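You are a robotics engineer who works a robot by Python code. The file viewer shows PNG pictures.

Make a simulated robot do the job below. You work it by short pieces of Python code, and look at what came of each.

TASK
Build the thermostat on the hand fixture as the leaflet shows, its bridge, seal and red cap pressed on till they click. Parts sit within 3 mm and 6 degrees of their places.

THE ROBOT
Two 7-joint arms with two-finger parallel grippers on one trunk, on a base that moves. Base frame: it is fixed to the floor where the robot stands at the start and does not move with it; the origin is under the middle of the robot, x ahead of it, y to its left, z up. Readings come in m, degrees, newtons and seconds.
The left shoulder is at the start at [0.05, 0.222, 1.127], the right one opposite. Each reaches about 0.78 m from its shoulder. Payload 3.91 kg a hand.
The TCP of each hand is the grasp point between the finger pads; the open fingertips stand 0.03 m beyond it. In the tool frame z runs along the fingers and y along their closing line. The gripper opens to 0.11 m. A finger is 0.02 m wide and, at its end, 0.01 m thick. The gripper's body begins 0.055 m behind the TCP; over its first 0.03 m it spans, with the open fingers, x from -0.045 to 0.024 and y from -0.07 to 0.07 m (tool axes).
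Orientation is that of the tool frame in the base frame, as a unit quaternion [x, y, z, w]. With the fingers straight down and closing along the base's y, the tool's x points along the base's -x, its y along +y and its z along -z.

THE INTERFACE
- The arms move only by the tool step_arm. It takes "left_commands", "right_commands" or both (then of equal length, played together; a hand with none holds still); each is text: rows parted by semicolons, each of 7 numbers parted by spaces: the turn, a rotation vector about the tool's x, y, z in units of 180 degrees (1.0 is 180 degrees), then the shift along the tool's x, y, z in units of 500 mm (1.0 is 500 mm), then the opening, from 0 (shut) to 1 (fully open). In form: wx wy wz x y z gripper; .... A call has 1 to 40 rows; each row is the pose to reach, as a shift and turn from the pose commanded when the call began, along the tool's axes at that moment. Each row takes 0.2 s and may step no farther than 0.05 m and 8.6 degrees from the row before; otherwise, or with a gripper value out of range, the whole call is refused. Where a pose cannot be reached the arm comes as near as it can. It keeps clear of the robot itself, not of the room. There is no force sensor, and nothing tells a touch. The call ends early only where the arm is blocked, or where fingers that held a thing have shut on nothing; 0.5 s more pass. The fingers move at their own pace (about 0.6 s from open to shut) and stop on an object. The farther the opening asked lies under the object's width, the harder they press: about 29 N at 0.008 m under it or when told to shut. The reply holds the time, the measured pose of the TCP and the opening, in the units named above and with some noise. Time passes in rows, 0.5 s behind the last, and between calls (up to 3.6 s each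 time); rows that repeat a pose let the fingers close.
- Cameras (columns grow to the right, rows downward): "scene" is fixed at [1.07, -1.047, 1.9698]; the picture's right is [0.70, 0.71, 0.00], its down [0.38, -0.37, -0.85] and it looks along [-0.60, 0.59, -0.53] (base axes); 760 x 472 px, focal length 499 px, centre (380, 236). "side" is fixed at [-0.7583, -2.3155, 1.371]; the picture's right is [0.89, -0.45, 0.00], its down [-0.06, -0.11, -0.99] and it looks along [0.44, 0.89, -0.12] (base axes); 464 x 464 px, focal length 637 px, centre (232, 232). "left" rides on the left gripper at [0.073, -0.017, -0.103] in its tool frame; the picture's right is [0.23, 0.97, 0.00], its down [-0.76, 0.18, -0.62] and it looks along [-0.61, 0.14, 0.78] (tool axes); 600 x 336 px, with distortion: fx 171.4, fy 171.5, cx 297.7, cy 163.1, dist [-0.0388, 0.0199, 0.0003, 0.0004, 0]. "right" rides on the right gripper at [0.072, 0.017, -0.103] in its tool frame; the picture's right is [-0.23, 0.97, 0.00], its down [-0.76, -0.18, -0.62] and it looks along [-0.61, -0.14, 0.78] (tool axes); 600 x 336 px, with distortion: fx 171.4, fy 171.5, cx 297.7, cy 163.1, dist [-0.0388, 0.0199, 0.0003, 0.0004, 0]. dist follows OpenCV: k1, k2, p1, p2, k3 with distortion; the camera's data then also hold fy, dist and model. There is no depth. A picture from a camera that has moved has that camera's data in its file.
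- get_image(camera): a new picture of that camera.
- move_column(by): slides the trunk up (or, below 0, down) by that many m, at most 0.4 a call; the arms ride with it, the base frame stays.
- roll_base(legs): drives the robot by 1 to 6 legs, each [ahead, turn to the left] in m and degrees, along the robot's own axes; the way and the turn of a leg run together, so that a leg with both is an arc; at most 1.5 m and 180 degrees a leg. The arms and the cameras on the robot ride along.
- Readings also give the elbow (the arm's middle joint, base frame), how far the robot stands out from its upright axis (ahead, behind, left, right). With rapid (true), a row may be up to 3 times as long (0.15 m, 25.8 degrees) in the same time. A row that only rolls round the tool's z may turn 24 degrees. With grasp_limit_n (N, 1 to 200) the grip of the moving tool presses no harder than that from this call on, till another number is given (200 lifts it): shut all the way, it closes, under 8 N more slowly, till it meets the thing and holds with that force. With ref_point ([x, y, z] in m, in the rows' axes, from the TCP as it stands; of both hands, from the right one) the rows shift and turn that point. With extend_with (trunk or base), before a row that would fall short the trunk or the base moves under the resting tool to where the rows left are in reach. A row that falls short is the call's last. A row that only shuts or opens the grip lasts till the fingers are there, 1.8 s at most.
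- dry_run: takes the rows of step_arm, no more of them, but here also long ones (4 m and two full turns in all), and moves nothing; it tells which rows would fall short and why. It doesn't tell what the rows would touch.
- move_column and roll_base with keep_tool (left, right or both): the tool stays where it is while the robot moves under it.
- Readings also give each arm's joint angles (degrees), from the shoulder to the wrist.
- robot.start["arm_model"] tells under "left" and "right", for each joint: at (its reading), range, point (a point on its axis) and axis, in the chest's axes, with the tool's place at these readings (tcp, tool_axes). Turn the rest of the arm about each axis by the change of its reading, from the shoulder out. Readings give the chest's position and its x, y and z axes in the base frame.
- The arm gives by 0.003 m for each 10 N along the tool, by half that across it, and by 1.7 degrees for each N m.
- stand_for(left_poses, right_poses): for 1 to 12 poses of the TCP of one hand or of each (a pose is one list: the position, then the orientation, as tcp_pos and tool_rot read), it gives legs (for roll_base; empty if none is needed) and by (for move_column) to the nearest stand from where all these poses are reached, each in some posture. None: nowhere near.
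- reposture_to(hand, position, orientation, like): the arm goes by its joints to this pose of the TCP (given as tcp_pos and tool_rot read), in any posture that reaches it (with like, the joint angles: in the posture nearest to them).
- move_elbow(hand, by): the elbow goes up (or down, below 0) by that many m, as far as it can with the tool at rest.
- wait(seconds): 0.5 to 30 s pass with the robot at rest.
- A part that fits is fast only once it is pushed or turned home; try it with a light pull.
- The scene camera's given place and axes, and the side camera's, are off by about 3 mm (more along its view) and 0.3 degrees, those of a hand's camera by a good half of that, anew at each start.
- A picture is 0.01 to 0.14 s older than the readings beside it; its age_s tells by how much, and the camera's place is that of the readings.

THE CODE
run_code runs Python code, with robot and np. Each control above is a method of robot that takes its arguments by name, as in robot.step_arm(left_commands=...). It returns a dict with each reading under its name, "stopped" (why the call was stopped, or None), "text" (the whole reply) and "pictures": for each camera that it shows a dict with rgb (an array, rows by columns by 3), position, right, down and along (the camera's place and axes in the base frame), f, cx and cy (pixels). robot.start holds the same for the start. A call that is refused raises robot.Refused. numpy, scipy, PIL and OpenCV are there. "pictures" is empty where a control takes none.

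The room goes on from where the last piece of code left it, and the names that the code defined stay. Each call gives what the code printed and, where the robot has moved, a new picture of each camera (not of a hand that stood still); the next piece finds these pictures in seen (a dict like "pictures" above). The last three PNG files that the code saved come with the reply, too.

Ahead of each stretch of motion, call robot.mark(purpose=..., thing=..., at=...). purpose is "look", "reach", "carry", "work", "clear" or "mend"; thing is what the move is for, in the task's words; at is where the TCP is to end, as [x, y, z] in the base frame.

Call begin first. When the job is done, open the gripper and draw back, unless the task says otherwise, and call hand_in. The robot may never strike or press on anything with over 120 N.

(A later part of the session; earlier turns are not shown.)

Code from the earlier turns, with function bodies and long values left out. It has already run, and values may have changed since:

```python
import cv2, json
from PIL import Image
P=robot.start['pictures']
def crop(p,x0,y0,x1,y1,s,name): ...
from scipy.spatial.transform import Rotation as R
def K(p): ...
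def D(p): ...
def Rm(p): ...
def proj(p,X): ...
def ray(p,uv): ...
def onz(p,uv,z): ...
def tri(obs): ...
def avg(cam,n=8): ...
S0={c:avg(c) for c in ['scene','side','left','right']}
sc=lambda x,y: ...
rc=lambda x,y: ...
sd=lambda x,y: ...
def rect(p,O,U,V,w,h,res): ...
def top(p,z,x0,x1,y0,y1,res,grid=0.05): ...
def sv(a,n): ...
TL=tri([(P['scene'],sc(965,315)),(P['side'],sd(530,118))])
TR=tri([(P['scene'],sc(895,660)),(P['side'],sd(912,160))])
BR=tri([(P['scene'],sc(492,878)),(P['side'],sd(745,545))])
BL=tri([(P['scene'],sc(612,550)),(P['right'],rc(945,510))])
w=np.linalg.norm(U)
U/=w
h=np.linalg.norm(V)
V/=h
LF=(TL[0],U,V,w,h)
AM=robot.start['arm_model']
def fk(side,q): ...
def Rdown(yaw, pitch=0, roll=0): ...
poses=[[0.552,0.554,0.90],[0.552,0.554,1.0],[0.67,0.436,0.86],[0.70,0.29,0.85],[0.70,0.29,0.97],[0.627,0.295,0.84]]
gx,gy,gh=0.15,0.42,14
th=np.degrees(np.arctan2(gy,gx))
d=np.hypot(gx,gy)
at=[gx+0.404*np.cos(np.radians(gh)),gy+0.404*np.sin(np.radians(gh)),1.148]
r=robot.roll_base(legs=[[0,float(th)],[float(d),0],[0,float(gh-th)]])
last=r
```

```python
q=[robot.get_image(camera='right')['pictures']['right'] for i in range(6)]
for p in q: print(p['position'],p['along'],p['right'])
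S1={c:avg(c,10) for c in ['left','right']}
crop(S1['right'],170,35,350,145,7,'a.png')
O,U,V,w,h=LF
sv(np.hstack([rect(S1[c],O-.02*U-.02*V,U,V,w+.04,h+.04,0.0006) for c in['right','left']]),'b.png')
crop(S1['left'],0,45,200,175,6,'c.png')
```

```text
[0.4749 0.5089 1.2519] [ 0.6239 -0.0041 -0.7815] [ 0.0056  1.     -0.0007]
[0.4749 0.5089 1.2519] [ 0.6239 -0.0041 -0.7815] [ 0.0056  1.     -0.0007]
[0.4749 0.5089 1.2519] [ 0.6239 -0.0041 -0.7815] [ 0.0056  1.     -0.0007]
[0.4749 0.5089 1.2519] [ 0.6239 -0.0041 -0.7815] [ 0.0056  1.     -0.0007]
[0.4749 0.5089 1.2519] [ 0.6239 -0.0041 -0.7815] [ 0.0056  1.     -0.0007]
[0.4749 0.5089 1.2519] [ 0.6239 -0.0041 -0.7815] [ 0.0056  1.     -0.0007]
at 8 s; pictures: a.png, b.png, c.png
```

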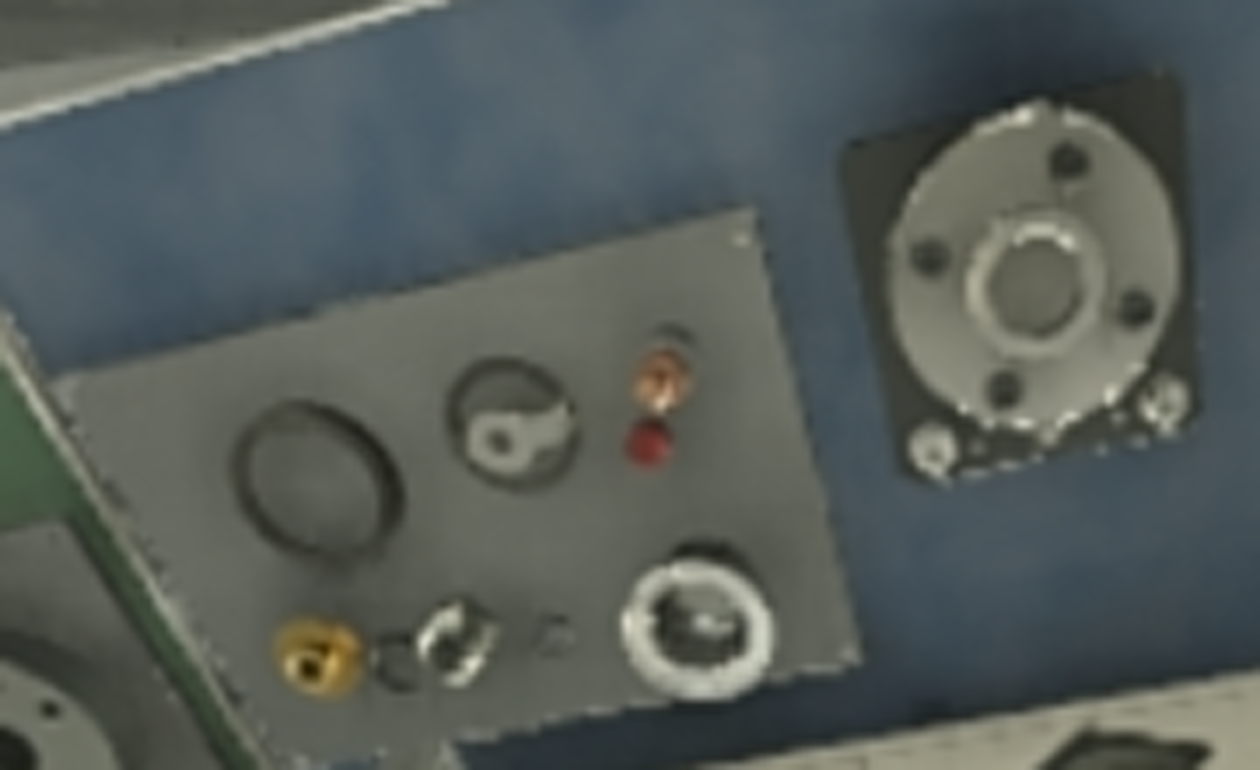

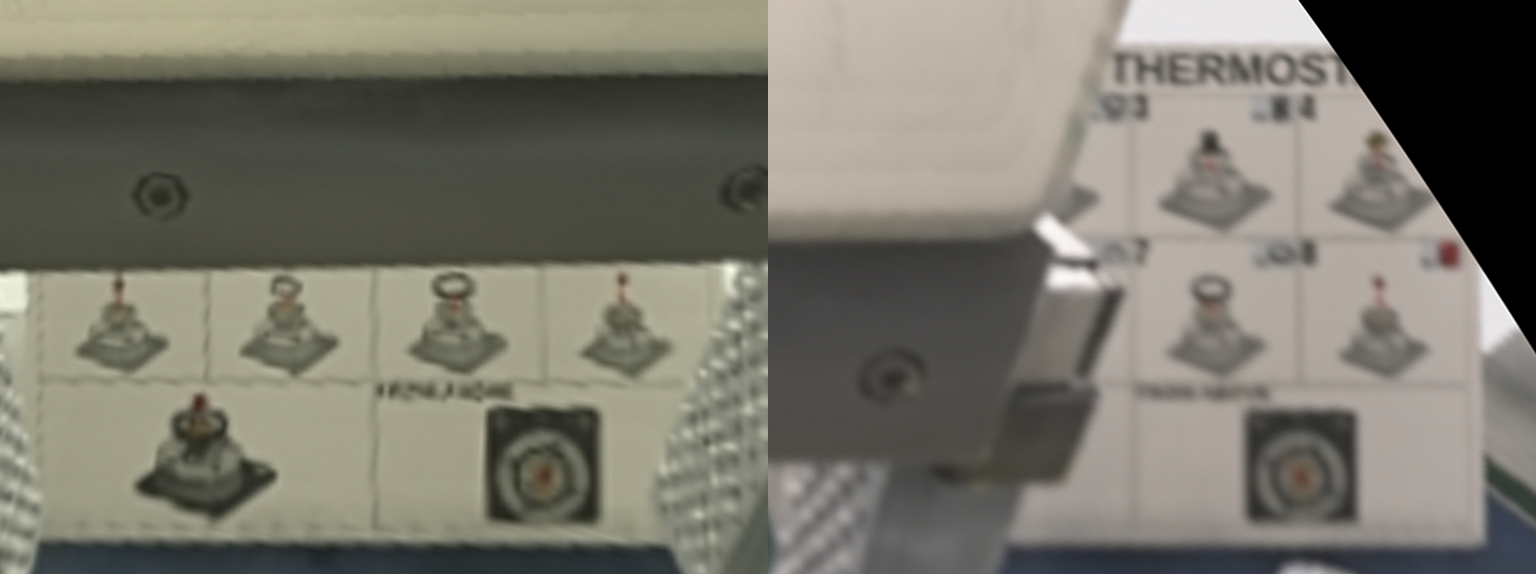

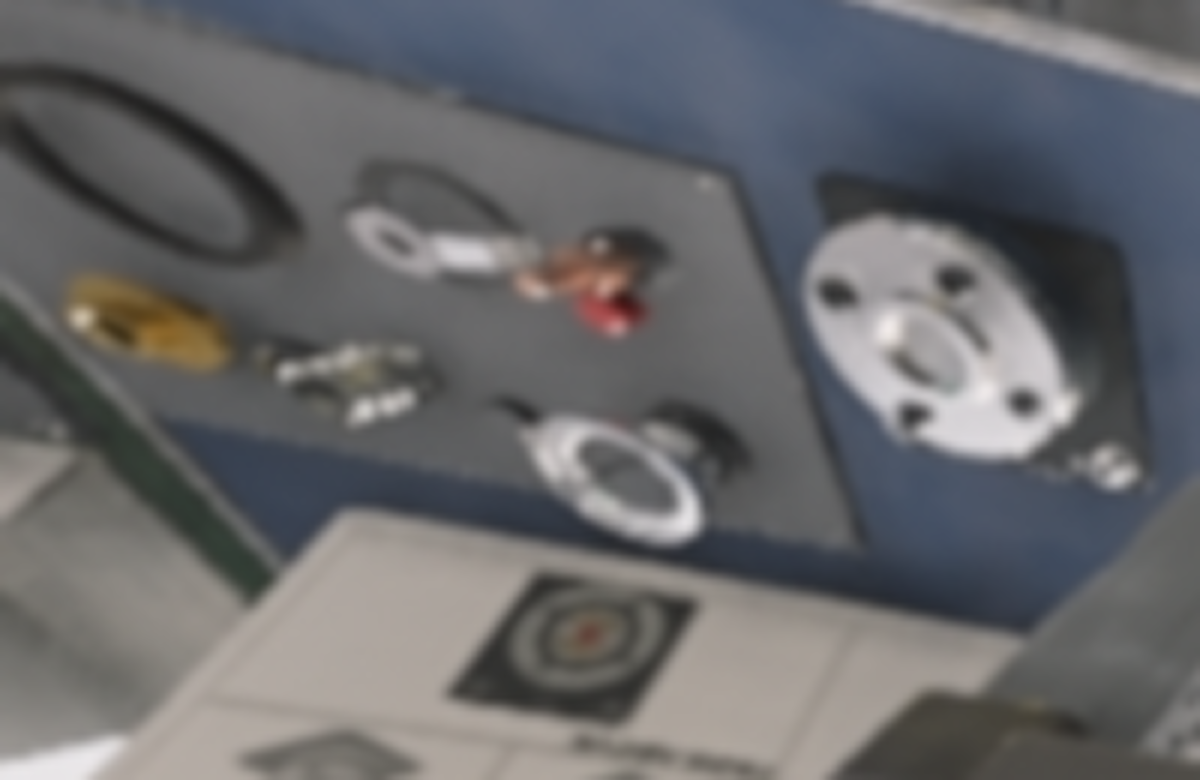

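```python
from scipy.spatial.transform import Slerp
def camtool(r,p,side='right'):
    Rt=R.from_quat(r[side+'_tool_rot']).as_matrix()
    return Rt.T@(p['position']-np.array(r[side+'_tcp_pos'])), Rm(p)@Rt
print(camtool(robot.start,P['right'])); print(camtool(last,S1['right']))
ct,cR=camtool(last,S1['right'])
def fakecam(pos,rot):
    M=cR@rot.as_matrix().T
    p=dict(S1['right']); p['position']=np.array(pos)+rot.apply(ct); p['right'],p['down'],p['along']=M
    return p
mask=np.zeros((336,600),np.uint8)
cv2.fillPoly(mask,[np.array([(85,336),(140,255),(165,212),(180,205),(222,146),(236,139),(243,158),(226,205),(378,181),(360,130),(364,111),(376,113),(440,168),(476,215),(470,228),(565,336)])],1)
O,U,V,w,h=LF; N=np.cross(V,U); print('normal',N)
pan={'2':(0.125,0.185,0.055,0.118),'6':(0.125,0.185,0.143,0.207),'fin':(0.06,0.145,0.215,0.295),'abv':(0.27,0.34,0.222,0.295),'4':(0.32,0.385,0.055,0.118),'5':(0.025,0.08,0.143,0.207)}
PP={k:np.array([O+U*u+V*v for u in np.linspace(a,b,5) for v in np.linspace(c,d,5)]) for k,(a,b,c,d) in pan.items()}
body=np.array([[x,y,z] for x,ys,z in[(-.012,.068,.03),(.012,.068,.03),(-.05,.075,-.055),(-.05,.075,-.15)] for y in(-ys,ys)])
def score(x):
    rot=Rdown(x[3],x[4]); p=fakecam(x[:3],rot)
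    B=x[:3]+rot.apply(body)
    cl=((B-O)@N).min()
    if cl<0.035 or B[:,2].min()<0.90: return -1,None
    out={}
    for k,X in PP.items():
        m=proj(p,X); ok=(m[:,0]>1)&(m[:,0]<598)&(m[:,1]>1)&(m[:,1]<334)
        vis=np.zeros(25); vis[ok]=1-mask[m[ok,1].astype(int),m[ok,0].astype(int)]
        c=X[12]; J=np.array([proj(p,c+U*.001)-proj(p,c),proj(p,c+V*.001)-proj(p,c)])
        out[k]=(vis.mean(),np.linalg.svd(J)[1].min())
    wt={'2':1,'6':1,'fin':1.5,'abv':2,'4':.7,'5':.7}
    return sum(wt[k]*out[k][0]**4*out[k][1] for k in out),out
rng=np.random.default_rng(0); best=[]
for i in range(12000):
    x=rng.uniform([.62,.38,.93,-10,0],[.80,.58,1.12,50,45]); s,o=score(x)
    if s>0: best.append((s,x,o))
best.sort(key=lambda t:-t[0])
for s,x,o in best[:8]: print(round(s,2),x,{k:(round(a,2),round(1/max(b,1e-6),2)) for k,(a,b) in o.items()})
```

```text
(array([ 0.0747,  0.0152, -0.1053]), array([[-0.2289,  0.9734,  0.0004],
       [-0.7626, -0.1791, -0.6216],
       [-0.605 , -0.1426,  0.7833]]))
(array([ 0.0728,  0.0158, -0.1036]), array([[-0.2241,  0.9746,  0.001 ],
       [-0.763 , -0.1748, -0.6223],
       [-0.6063, -0.1402,  0.7827]]))
normal [-0.8567 -0.1753  0.4852]
5.07 [ 0.7285  0.5663  1.0339 28.4111 25.6765] {'2': (np.float64(1.0), np.float64(1.39)), '6': (np.float64(1.0), np.float64(1.38)), 'fin': (np.float64(1.0), np.float64(1.46)), 'abv': (np.float64(1.0), np.float64(1.26)), '4': (np.float64(1.0), np.float64(1.27)), '5': (np.float64(1.0), np.float64(1.51))}
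5.05 [ 0.7283  0.5595  1.0338 24.5072 29.8723] {'2': (np.float64(1.0), np.float64(1.42)), '6': (np.float64(1.0), np.float64(1.36)), 'fin': (np.float64(1.0), np.float64(1.35)), 'abv': (np.float64(1.0), np.float64(1.26)), '4': (np.float64(1.0), np.float64(1.41)), '5': (np.float64(0.96), np.float64(1.44))}
5.01 [ 0.7049  0.5748  1.0114 21.9868 37.0214] {'2': (np.float64(1.0), np.float64(1.56)), '6': (np.float64(1.0), np.float64(1.38)), 'fin': (np.float64(1.0), np.float64(1.28)), 'abv': (np.float64(1.0), np.float64(1.28)), '4': (np.float64(1.0), np.float64(1.67)), '5': (np.float64(1.0), np.float64(1.42))}
5.0 [ 0.6975  0.5441  0.9978 28.9073 40.8254] {'2': (np.float64(1.0), np.float64(1.65)), '6': (np.float64(1.0), np.float64(1.39)), 'fin': (np.float64(1.0), np.float64(1.35)), 'abv': (np.float64(1.0), np.float64(1.14)), '4': (np.float64(0.96), np.float64(1.56)), '5': (np.float64(1.0), np.float64(1.61))}
4.88 [ 0.7714  0.538   1.0549 24.5122 18.7659] {'2': (np.float64(1.0), np.float64(1.3)), '6': (np.float64(1.0), np.float64(1.41)), 'fin': (np.float64(1.0), np.float64(1.53)), 'abv': (np.float64(1.0), np.float64(1.42)), '4': (np.float64(1.0), np.float64(1.29)), '5': (np.float64(1.0), np.float64(1.49))}
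4.76 [ 0.7247  0.5755  0.9865 24.6286 34.5355] {'2': (np.float64(0.6), np.float64(1.39)), '6': (np.float64(0.92), np.float64(1.23)), 'fin': (np.float64(1.0), np.float64(1.17)), 'abv': (np.float64(1.0), np.float64(1.09)), '4': (np.float64(1.0), np.float64(1.37)), '5': (np.float64(0.96), np.float64(1.32))}
4.73 [ 0.7403  0.5624  1.0349 30.6256 21.4045] {'2': (np.float64(1.0), np.float64(1.33)), '6': (np.float64(1.0), np.float64(1.39)), 'fin': (np.float64(1.0), np.float64(1.55)), 'abv': (np.float64(0.96), np.float64(1.29)), '4': (np.float64(1.0), np.float64(1.18)), '5': (np.float64(0.96), np.float64(1.55))}
4.7 [ 0.7243  0.5719  1.0461 27.5303 21.8554] {'2': (np.float64(1.0), np.float64(1.43)), '6': (np.float64(1.0), np.float64(1.48)), 'fin': (np.float64(1.0), np.float64(1.59)), 'abv': (np.float64(1.0), np.float64(1.42)), '4': (np.float64(1.0), np.float64(1.34)), '5': (np.float64(1.0), np.float64(1.58))}
at 8 s; pictures: none, as the robot has not moved
```

```python
print(S1['left']['position'],camtool(robot.start,P['left'],'left')[0],camtool(last,S1['left'],'left')[0])
cmd={'p':np.array([0.5505,0.509,1.1484]),'R':Rdown(12.8),'g':0.11}
LOG=[]
def rows_of(ps,Rs,gs):
    out=[]
    for p,Rr,g in zip(ps,Rs,gs):
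        w_=(cmd['R'].inv()*Rr).as_rotvec()/np.pi; t=cmd['R'].inv().apply(np.array(p)-cmd['p'])/0.5
        out.append(' '.join('%.6f'%v for v in [*w_,*t,min(1,max(0,g/0.11))]))
    return '; '.join(out)
def plan(p,rot=None,g=None,via=(),v=0.035,wv=7.0,n=None,blend=0.03,rspan=(0,1),gspan=(0,1),ease=True):
    rot=cmd['R'] if rot is None else rot; g=cmd['g'] if g is None else g
    W=[cmd['p']]+[np.array(a,float) for a in via]+[np.array(p,float)]
    pts=[W[0]]
    for i in range(1,len(W)-1):
        a,b,c=W[i-1],W[i],W[i+1]; la,lc=np.linalg.norm(a-b),np.linalg.norm(c-b)
        s=b+(a-b)/la*min(blend,la*.5); e=b+(c-b)/lc*min(blend,lc*.5)
        pts+=[(1-t)**2*s+2*t*(1-t)*b+t*t*e for t in np.linspace(0,1,12)]
    pts=np.array(pts+[W[-1]]); L=np.r_[0,np.cumsum(np.linalg.norm(np.diff(pts,axis=0),axis=1)+1e-12)]
    ang=np.degrees((cmd['R'].inv()*rot).magnitude())
    k=1.3 if ease else 1
    if n is None: n=int(max(1,np.ceil(k*L[-1]/v),np.ceil(k*ang/wv/(rspan[1]-rspan[0]))))
    t=np.arange(1,n+1)/n
    s=0.4*t+0.6*(3*t*t-2*t**3) if ease else t
    ps=np.stack([np.interp(s*L[-1],L,pts[:,j]) for j in range(3)],1)
    sl=Slerp([0,1],R.concatenate([cmd['R'],rot]))
    f=lambda sp:np.clip((s-sp[0])/(sp[1]-sp[0]),0,1)
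    return list(ps),[sl(x) for x in f(rspan)],list(cmd['g']+(g-cmd['g'])*f(gspan))
def run(pl,**kw):
    global last
    r=robot.step_arm(right_commands=rows_of(*pl),**kw); last=r
    cmd['p'],cmd['R'],cmd['g']=np.array(pl[0][-1]),pl[1][-1],pl[2][-1]
    e=np.array(r['right_tcp_pos'])-cmd['p']; er=np.degrees((R.from_quat(r['right_tool_rot'])*cmd['R'].inv()).as_rotvec())
    LOG.append((dict(cmd),r))
    print('t',r['time'],'stopped',r['stopped'],'cmd',cmd['p'],'err mm',e*1000,'rot err',er.round(2),'gap',r['right_finger_gap'],'q',r['right_joint angles'],'chest',r['chest position'])
    if r['stopped'] or 'short' in r['text']: print(r['text'])
    return r
def dry(pl):
    r=robot.dry_run(right_commands=rows_of(*pl)); print(r['text']); return r
pl=plan([0.726,0.56,1.03],Rdown(26,28))
print(len(pl[0])); r=dry(pl); print(r.keys())
```

```text
[0.2874 0.7933 1.235 ] [ 0.0737 -0.0169 -0.1038] [ 0.0737 -0.0172 -0.1035]
9
every row is in reach
dict_keys(['stopped', 'text', 'every row is in reach', 'pictures'])
at 8 s; pictures: scene, side
```

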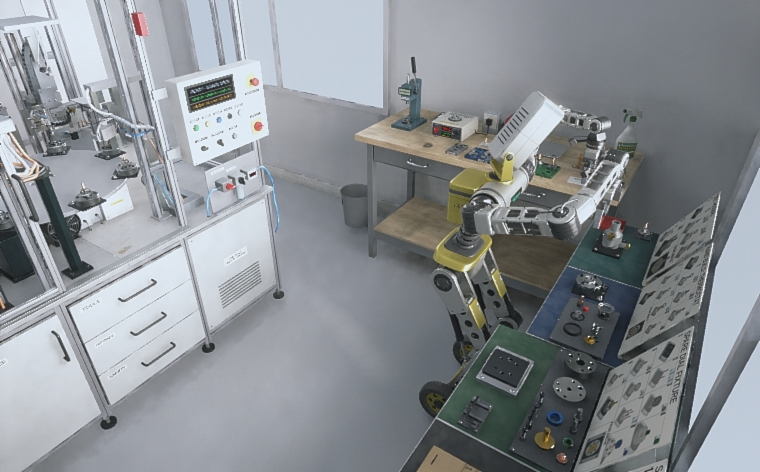

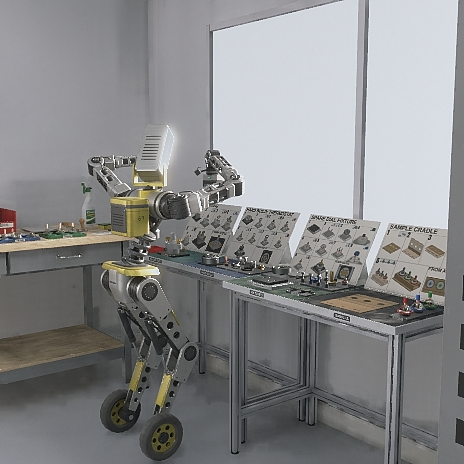

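```python
def mark(purpose,thing,at): robot.mark(purpose=purpose,thing=thing,at=[round(float(v),4) for v in at])
mark('look','leaflet',pl[0][-1]); run(pl)
VW={}
VW['leaf']=avg('right',12)
print(camtool(last,VW['leaf']))
im=rect(VW['leaf'],O-.01*U-.01*V,U,V,w+.02,h+.02,0.0003)
sv(im,'a.png')
```

```text
t 10.8 stopped None cmd [0.726 0.56  1.03 ] err mm [0.1 1.4 0.7] rot err [ 0.16 -0.01  0.13] gap 0.11 q [99.4, 8.8, -90.9, 69.8, -102.7, 75.0, -129.7] chest [0.1587, 0.4167, 1.1283]
(array([ 0.0742,  0.0174, -0.1018]), array([[-0.2292,  0.9734,  0.0025],
       [-0.7616, -0.1778, -0.6232],
       [-0.6062, -0.1447,  0.7821]]))
at 11 s; pictures: scene, right, side, a.png
```

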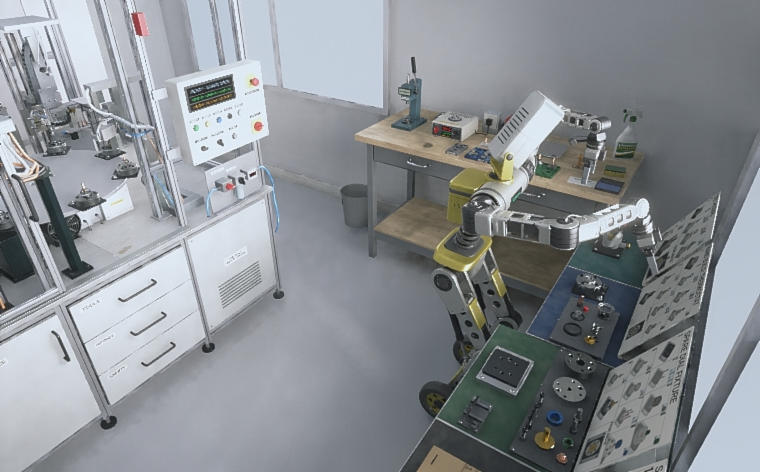

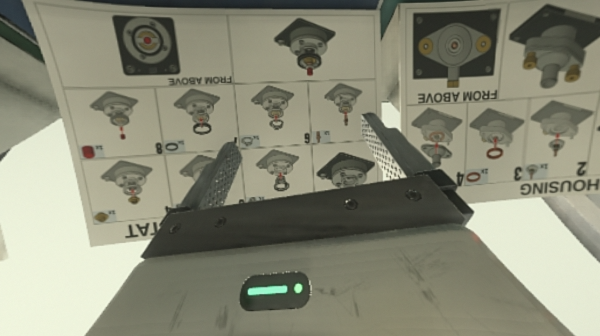

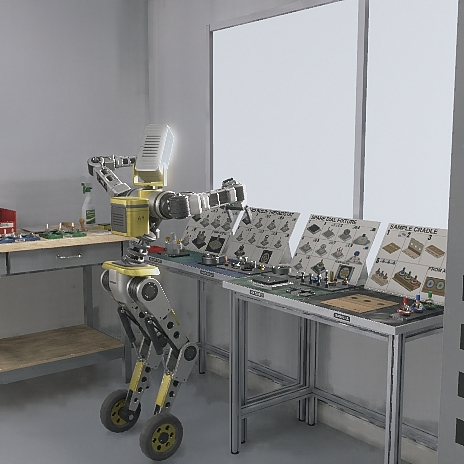

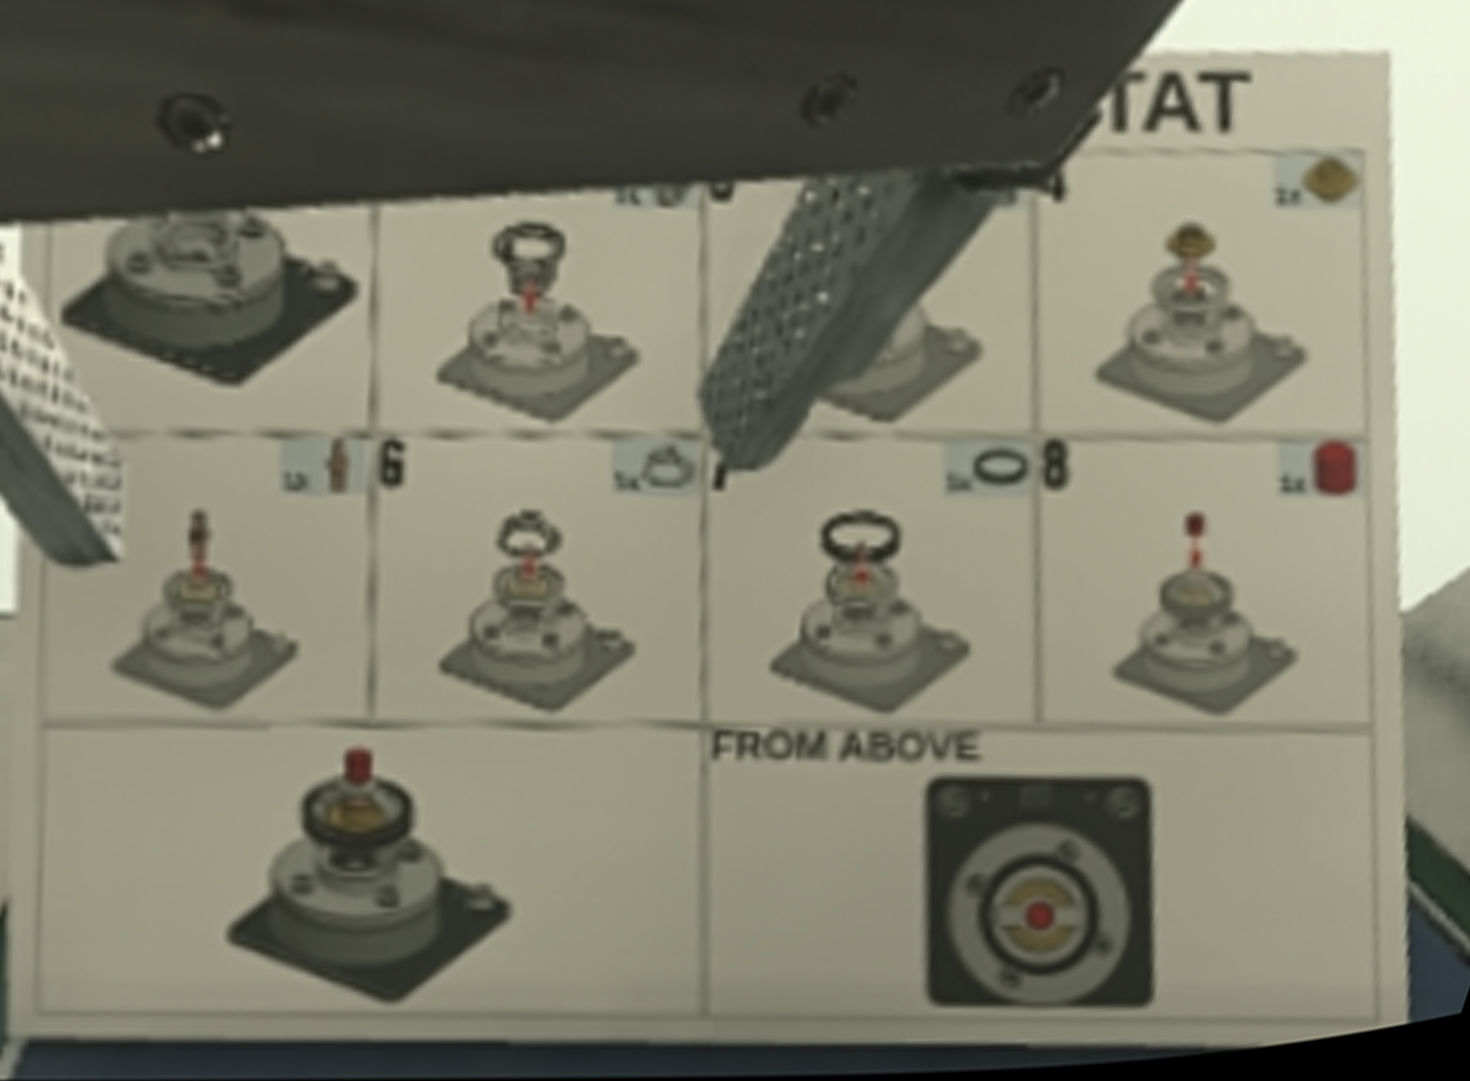

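```python
def avgf(cam,n=16):
    ps=[robot.get_image(camera=cam)['pictures'][cam] for i in range(n)]
    o=dict(ps[-1]); o['f32']=np.mean([q['rgb'].astype(np.float32) for q in ps],0); o['rgb']=o['f32'].round().astype(np.uint8); o['cmd']=dict(cmd); o['read']=last
    return o
VW['leaf']=avgf('right',30)
def stretch(a,lo=0.5,hi=99.5,gam=1):
    a=a.astype(float); l,h_=np.percentile(a,[lo,hi]); return (np.clip((a-l)/(h_-l),0,1)**gam*255).astype(np.uint8)
pf=dict(VW['leaf']); f=pf['f32']; pf['rgb']=f+1.0*(f-cv2.GaussianBlur(f,(0,0),0.8))
def panel(x0,y0,x1,y1,res):
    return stretch(rect(pf,O+(x0*.0003-.01)*U+(y0*.0003-.01)*V,U,V,(x1-x0)*.0003+1e-9,(y1-y0)*.0003+1e-9,res))
sv(np.hstack([panel(220,735,520,1015,.00012),panel(900,735,1180,1015,.00012)]),'a.png')
sv(np.hstack([panel(50,200,370,430,.00013),panel(430,200,650,430,.00013),panel(1090,200,1310,430,.00013)]),'b.png')
sv(np.hstack([panel(430,435,700,715,.00013),panel(760,435,980,715,.00013),panel(1100,435,1300,715,.00013)]),'c.png')
```

```text
at 11 s; pictures: a.png, b.png, c.png
```

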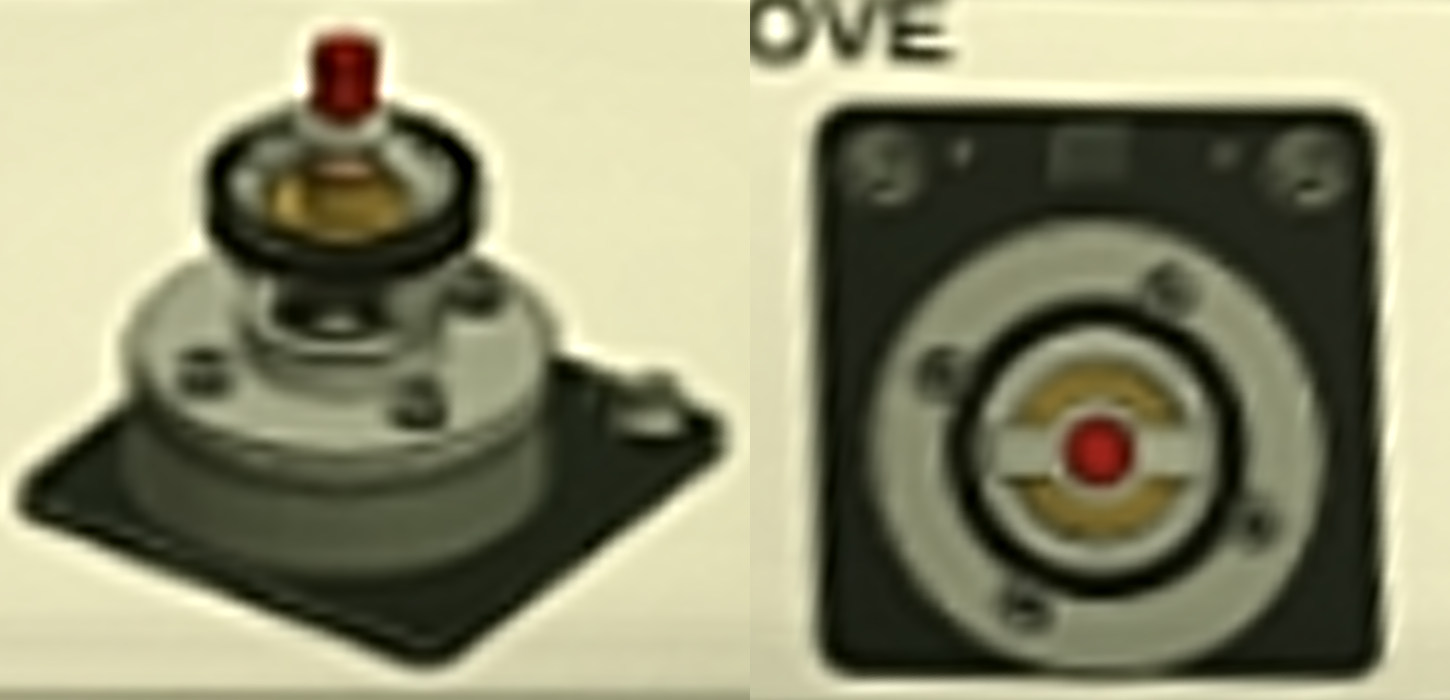

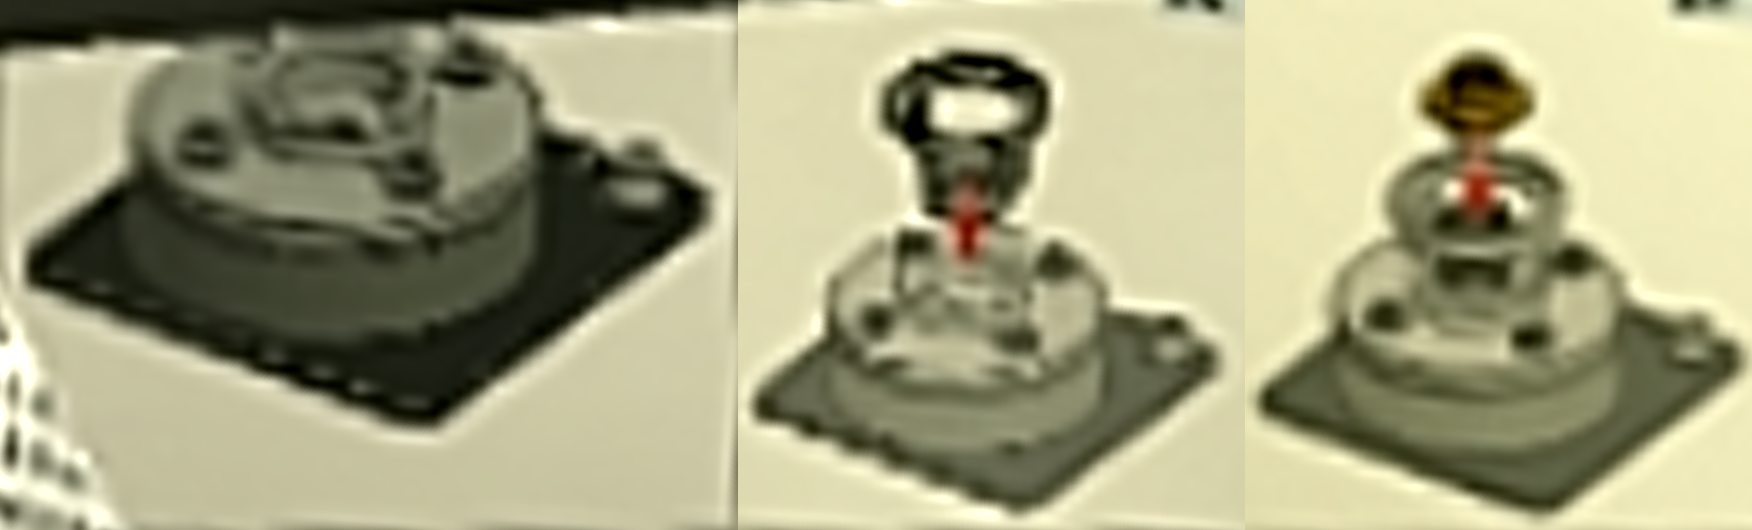

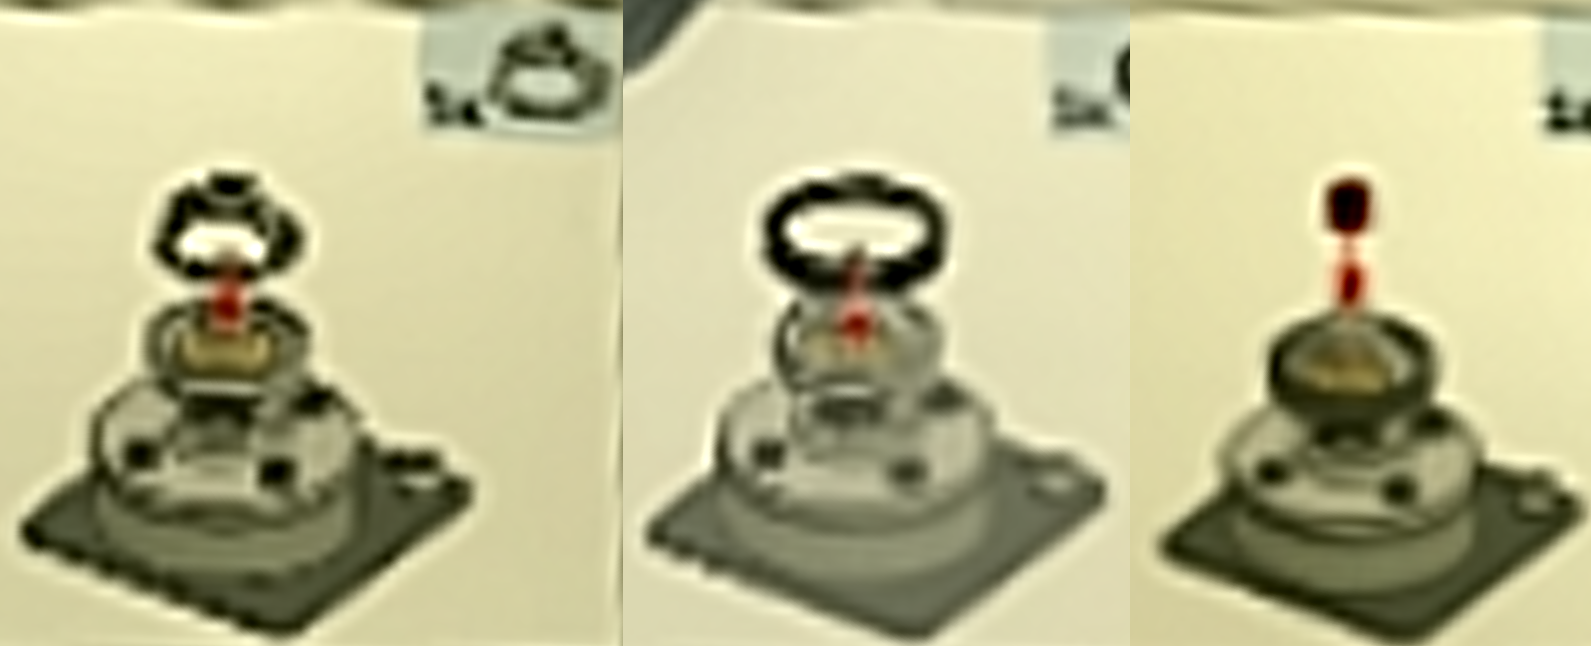

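```python
c1=lambda x,y:(170+(x+.5)/7-.5,35+(y+.5)/7-.5)
l1=lambda x,y:((x+.5)/6-.5,45+(y+.5)/6-.5)
print('frame top',tri([(S1['right'],c1(698,629)),(P['right'],rc(466,595)),(S1['left'],l1(617,478))]))
print('fixture',tri([(S1['right'],c1(1034,278)),(S1['left'],l1(932,345))]))
pl=plan([0.668,0.436,0.925],Rdown(11),0.08,rspan=(0,0.8))
dry(pl); mark('reach','thermostat frame',[0.67,0.436,0.865]); run(pl)
VW['f0']=avgf('right'); VW['f0L']=avgf('left',8)
def full(p,name,s=2.5):
    a=cv2.resize(p['rgb'][:230],None,fx=s,fy=s,interpolation=cv2.INTER_CUBIC); sv(a,name)
full(VW['f0'],'a.png'); print(camtool(last,VW['f0']))
```

```text
frame top (array([0.6715, 0.437 , 0.845 ]), array([ 1.1146, -0.0868, -0.3906, -0.0379, -0.5251, -0.0348]))
fixture (array([0.5562, 0.5517, 0.8365]), array([ 0.1241,  0.1751, -0.0331, -0.2142]))
every row is in reach
t 13.1 stopped None cmd [0.668 0.436 0.925] err mm [-0.2  1.7 -0.2] rot err [ 0.36 -0.2  -0.09] gap 0.0787 q [90.2, 24.3, -92.7, 81.8, -89.6, 87.1, -120.6] chest [0.1587, 0.4167, 1.1283]
(array([ 0.0721,  0.0148, -0.1045]), array([[-0.2279,  0.9737,  0.0021],
       [-0.7619, -0.177 , -0.623 ],
       [-0.6063, -0.1436,  0.7822]]))
at 13 s; pictures: scene, right, side, a.png
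```

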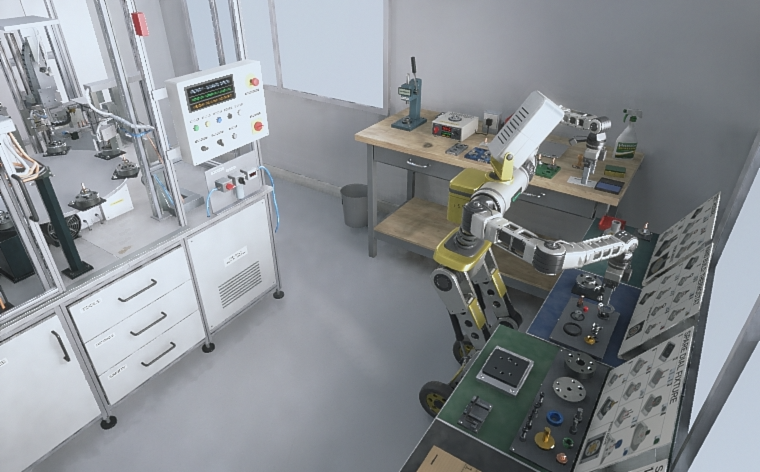

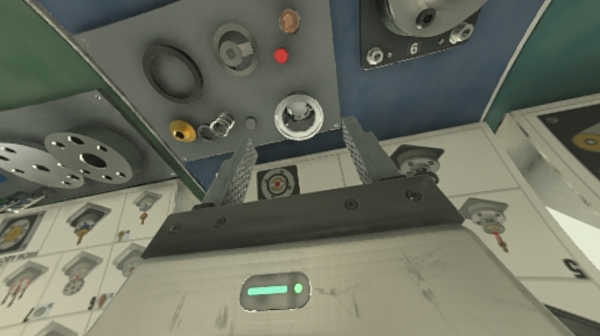

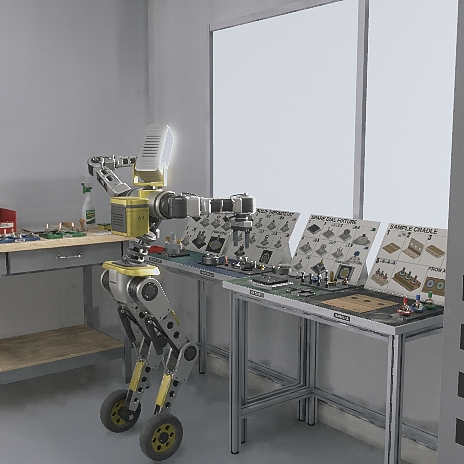

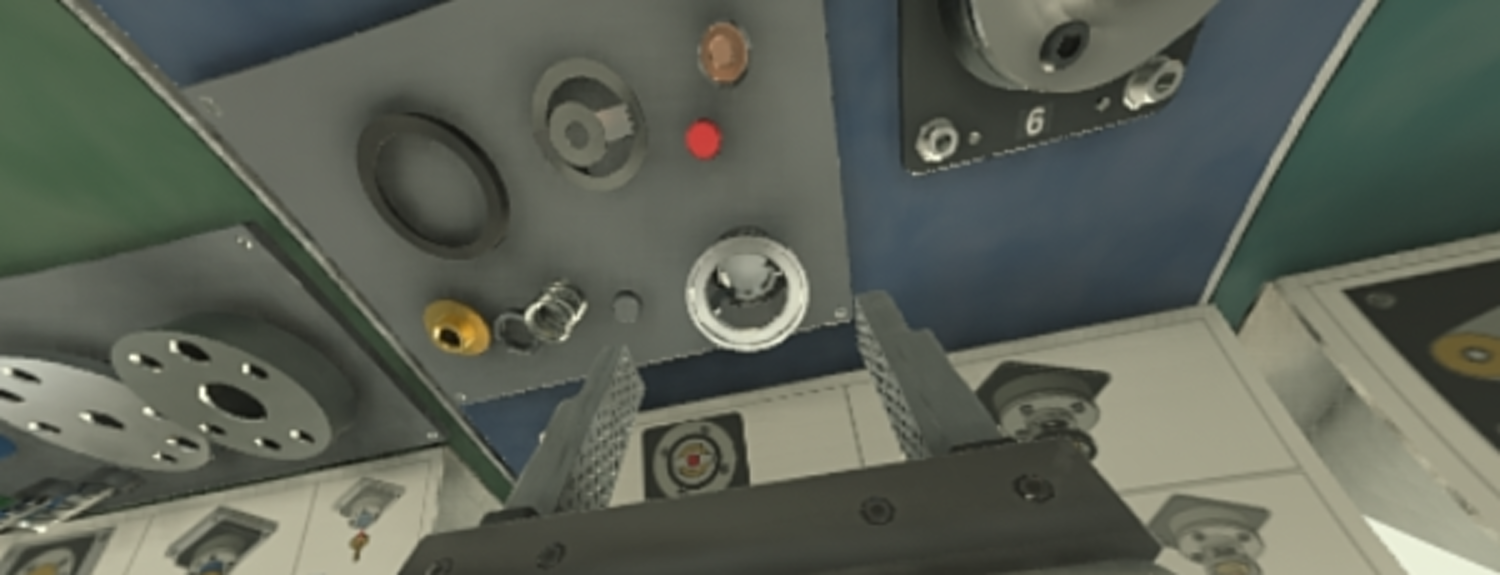

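```python
def sharp(p,a=0.8):
    f=p['f32'] if 'f32' in p else p['rgb'].astype(np.float32)
    return f+a*(f-cv2.GaussianBlur(f,(0,0),0.8))
def zoom(p,x0,y0,x1,y1,s,curves=(),gam=0.8,ticks=True,sh=0.6):
    a=cv2.resize(np.ascontiguousarray(sharp(p,sh)[y0:y1,x0:x1]),None,fx=s,fy=s,interpolation=cv2.INTER_CUBIC)
    a=stretch(a,0.1,99.9,gam).copy()
    cols=[(255,0,0),(0,255,0),(0,160,255),(255,0,255),(255,255,0),(0,255,255)]
    for i,C in enumerate(curves):
        m=(proj(p,np.atleast_2d(C))-[x0,y0]+.5)*s-.5
        for u,v in m:
            if abs(u)<1e4 and abs(v)<1e4: cv2.circle(a,(int(round(u)),int(round(v))),1 if len(m)>4 else 3,cols[i%6],-1)
    if ticks:
        for x in range(-(-x0//10)*10,x1,10):
            u=int((x-x0+.5)*s); cv2.line(a,(u,0),(u,8),(255,255,0),1); cv2.putText(a,str(x),(u-12,20),0,0.4,(255,255,0),1)
        for y in range(-(-y0//10)*10,y1,10):
            v=int((y-y0+.5)*s); cv2.line(a,(0,v),(8,v),(255,255,0),1); cv2.putText(a,str(y),(10,v+4),0,0.4,(255,255,0),1)
    return a
sv(zoom(VW['f0'],262,82,336,150,14),'a.png')
sv(zoom(VW['f0'],160,100,270,155,13),'b.png')
sv(zoom(VW['f0'],135,0,315,110,8),'c.png')
```

```text
at 13 s; pictures: a.png, b.png, c.png
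```

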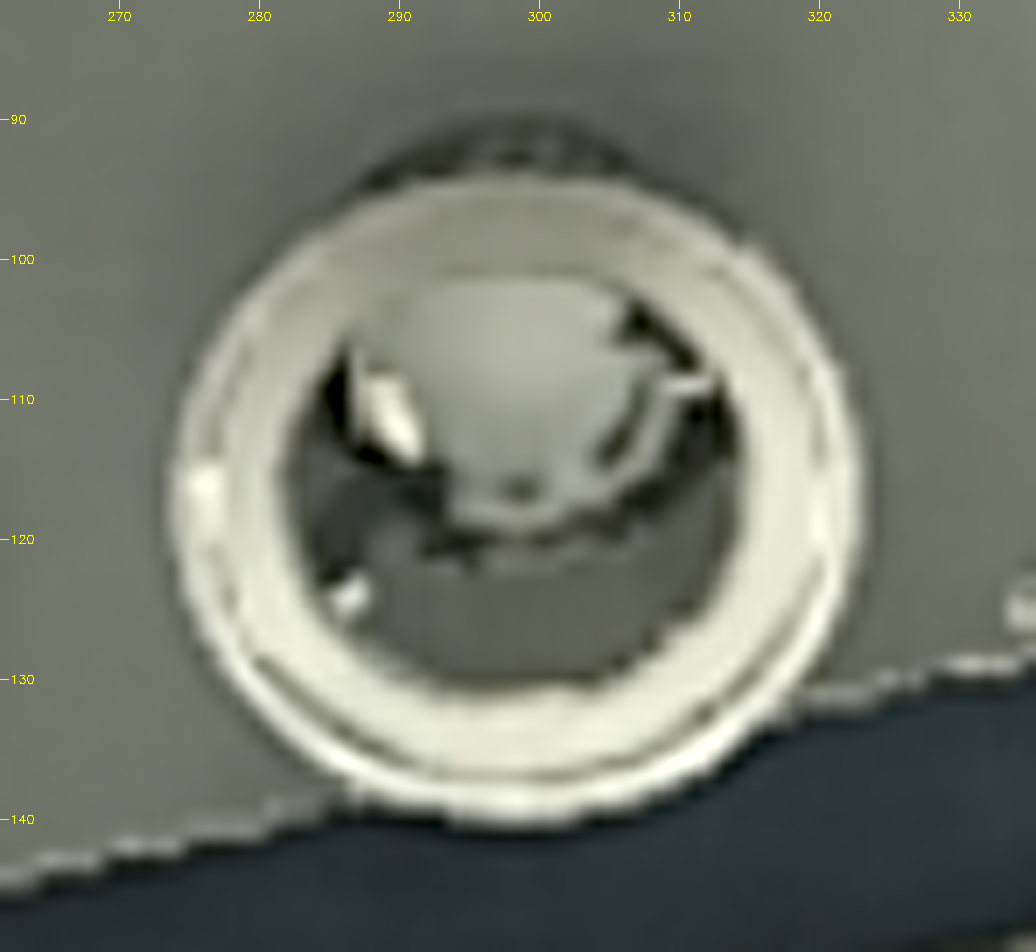

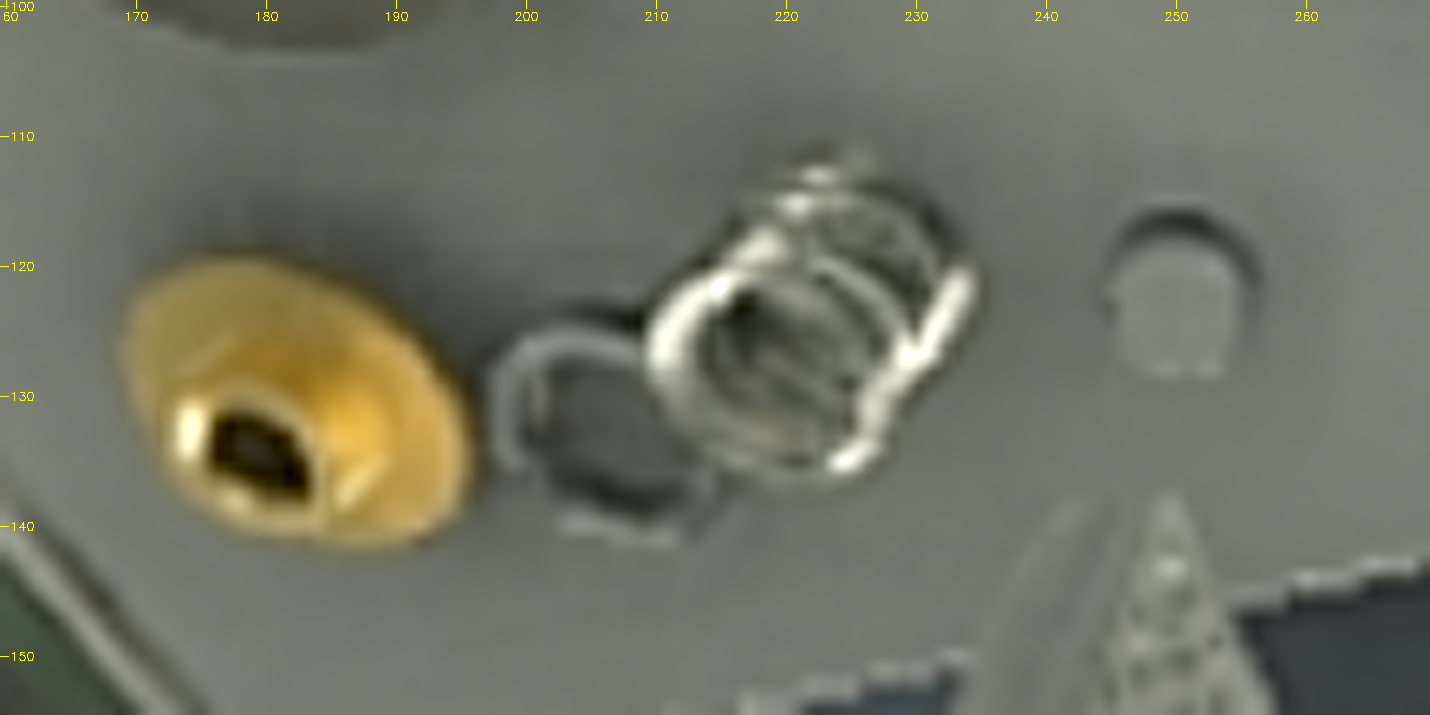

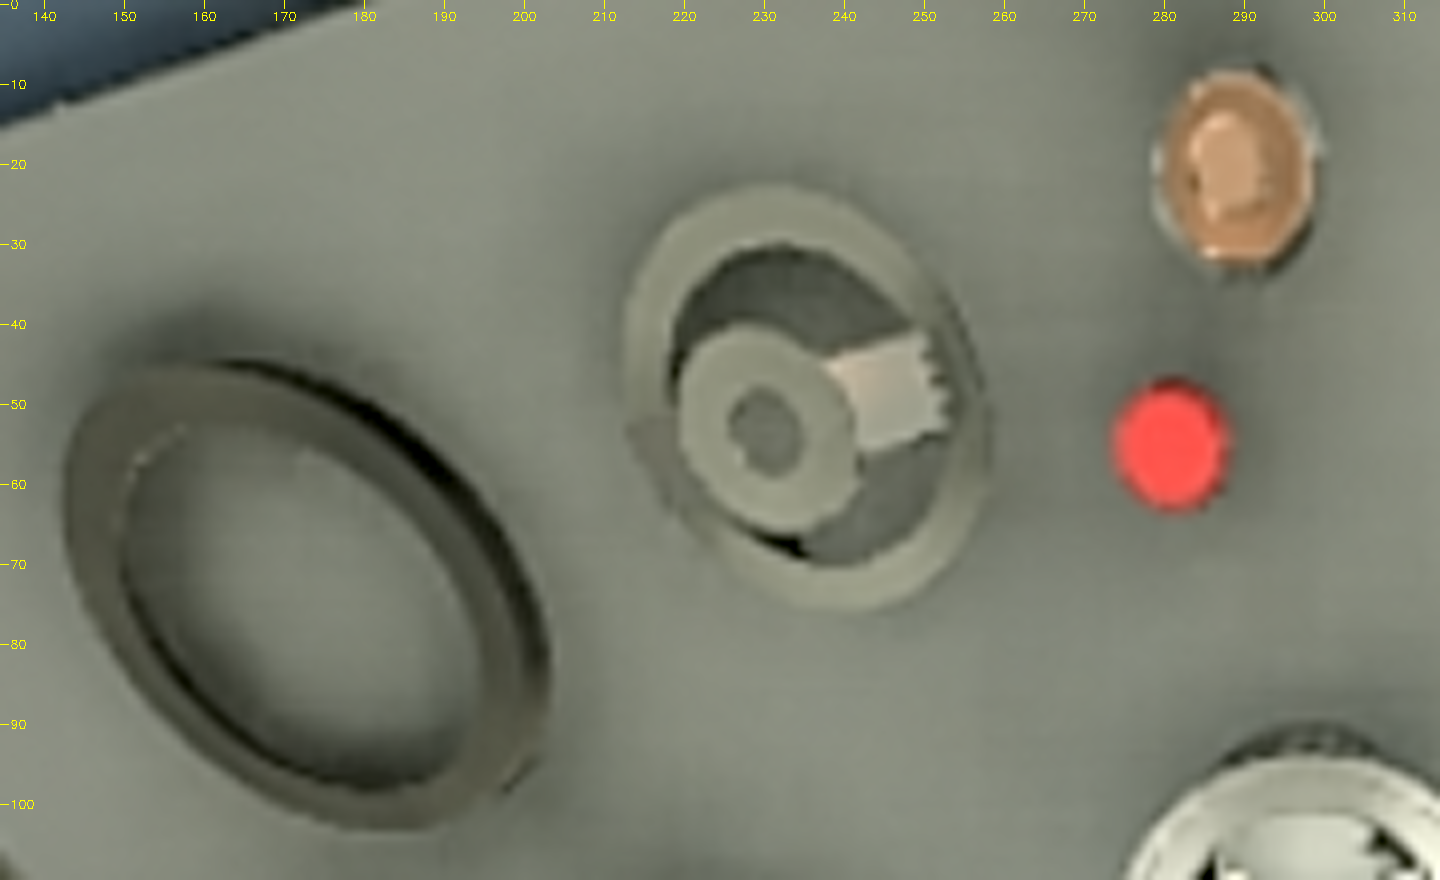

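```python
S1['right']['cmd']={'p':np.array([0.5505,0.509,1.1484]),'R':Rdown(12.8),'g':0.11}
def camcmd(p):
    c=p['cmd']; t=c['R'].inv().apply(p['position']-c['p']); M=Rm(p)@c['R'].as_matrix()
    return t*1000, np.degrees(R.from_matrix(M.T@cR).as_rotvec())
for p in [S1['right'],VW['leaf'],VW['f0']]: print(camcmd(p))
print(S1['left']['position'],VW['f0L']['position'],S1['left']['along'],VW['f0L']['along'],S1['left']['right'],VW['f0L']['right'])
for c,r in LOG: print(r['left_tcp_pos'],r['left_tool_rot'],r['robot x, y, heading'],r['chest axes'])
print(np.abs(S1['left']['rgb'][:100,250:].astype(float)-VW['f0L']['rgb'][:100,250:]).mean(), cv2.phaseCorrelate(S1['left']['rgb'][:100,250:,1].astype(np.float32),VW['f0L']['rgb'][:100,250:,1].astype(np.float32)))
def circ(c,r,n=72,a0=0,a1=360):
    a=np.radians(np.linspace(a0,a1,n,endpoint=(a1-a0)<360)); return np.array(c)+r*np.c_[np.cos(a),np.sin(a),0*a]
sv(np.hstack([zoom(S0['right'],445,115,495,160,16),zoom(VW['f0L'],78,100,133,145,16)]),'a.png')
VW['f0S']=avgf('scene',8)
sv(np.hstack([zoom(S0['scene'],590,295,622,325,22),zoom(S0['side'],228,245,260,275,22)]),'b.png')
sv(zoom(VW['f0'],350,0,500,80,9),'c.png')
```

```text
(array([  73.7434,   16.6516, -103.5   ]), array([ 0.0128, -0.1139,  0.1702]))
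(array([  73.3625,   18.2538, -102.0917]), array([-0.0891, -0.1173,  0.2523]))
(array([  72.4742,   16.0231, -104.1   ]), array([-0.2473, -0.2942,  0.3146]))
[0.2874 0.7933 1.235 ] [0.2875 0.7933 1.235 ] [ 0.5605  0.2764 -0.7806] [ 0.5606  0.2759 -0.7807] [-0.4414  0.8973  0.0007] [-0.4411  0.8975  0.0004]
[0.3556, 0.8264, 1.1316] [-0.112, 0.994, -0.001, 0.001] [0.1605, 0.4156, 12.9] [[0.9751, 0.2219, 0.0], [-0.2219, 0.9751, 0.0], [0.0, 0.0, 1.0]]
[0.3557, 0.8264, 1.1316] [-0.112, 0.994, -0.001, 0.001] [0.1605, 0.4156, 12.9] [[0.9751, 0.2219, 0.0], [-0.2219, 0.9751, 0.0], [0.0, 0.0, 1.0]]
1.7784190476190476 ((0.17443784931418804, -0.09602847095709421), 0.9667993418375651)
at 13 s; pictures: a.png, b.png, c.png
```

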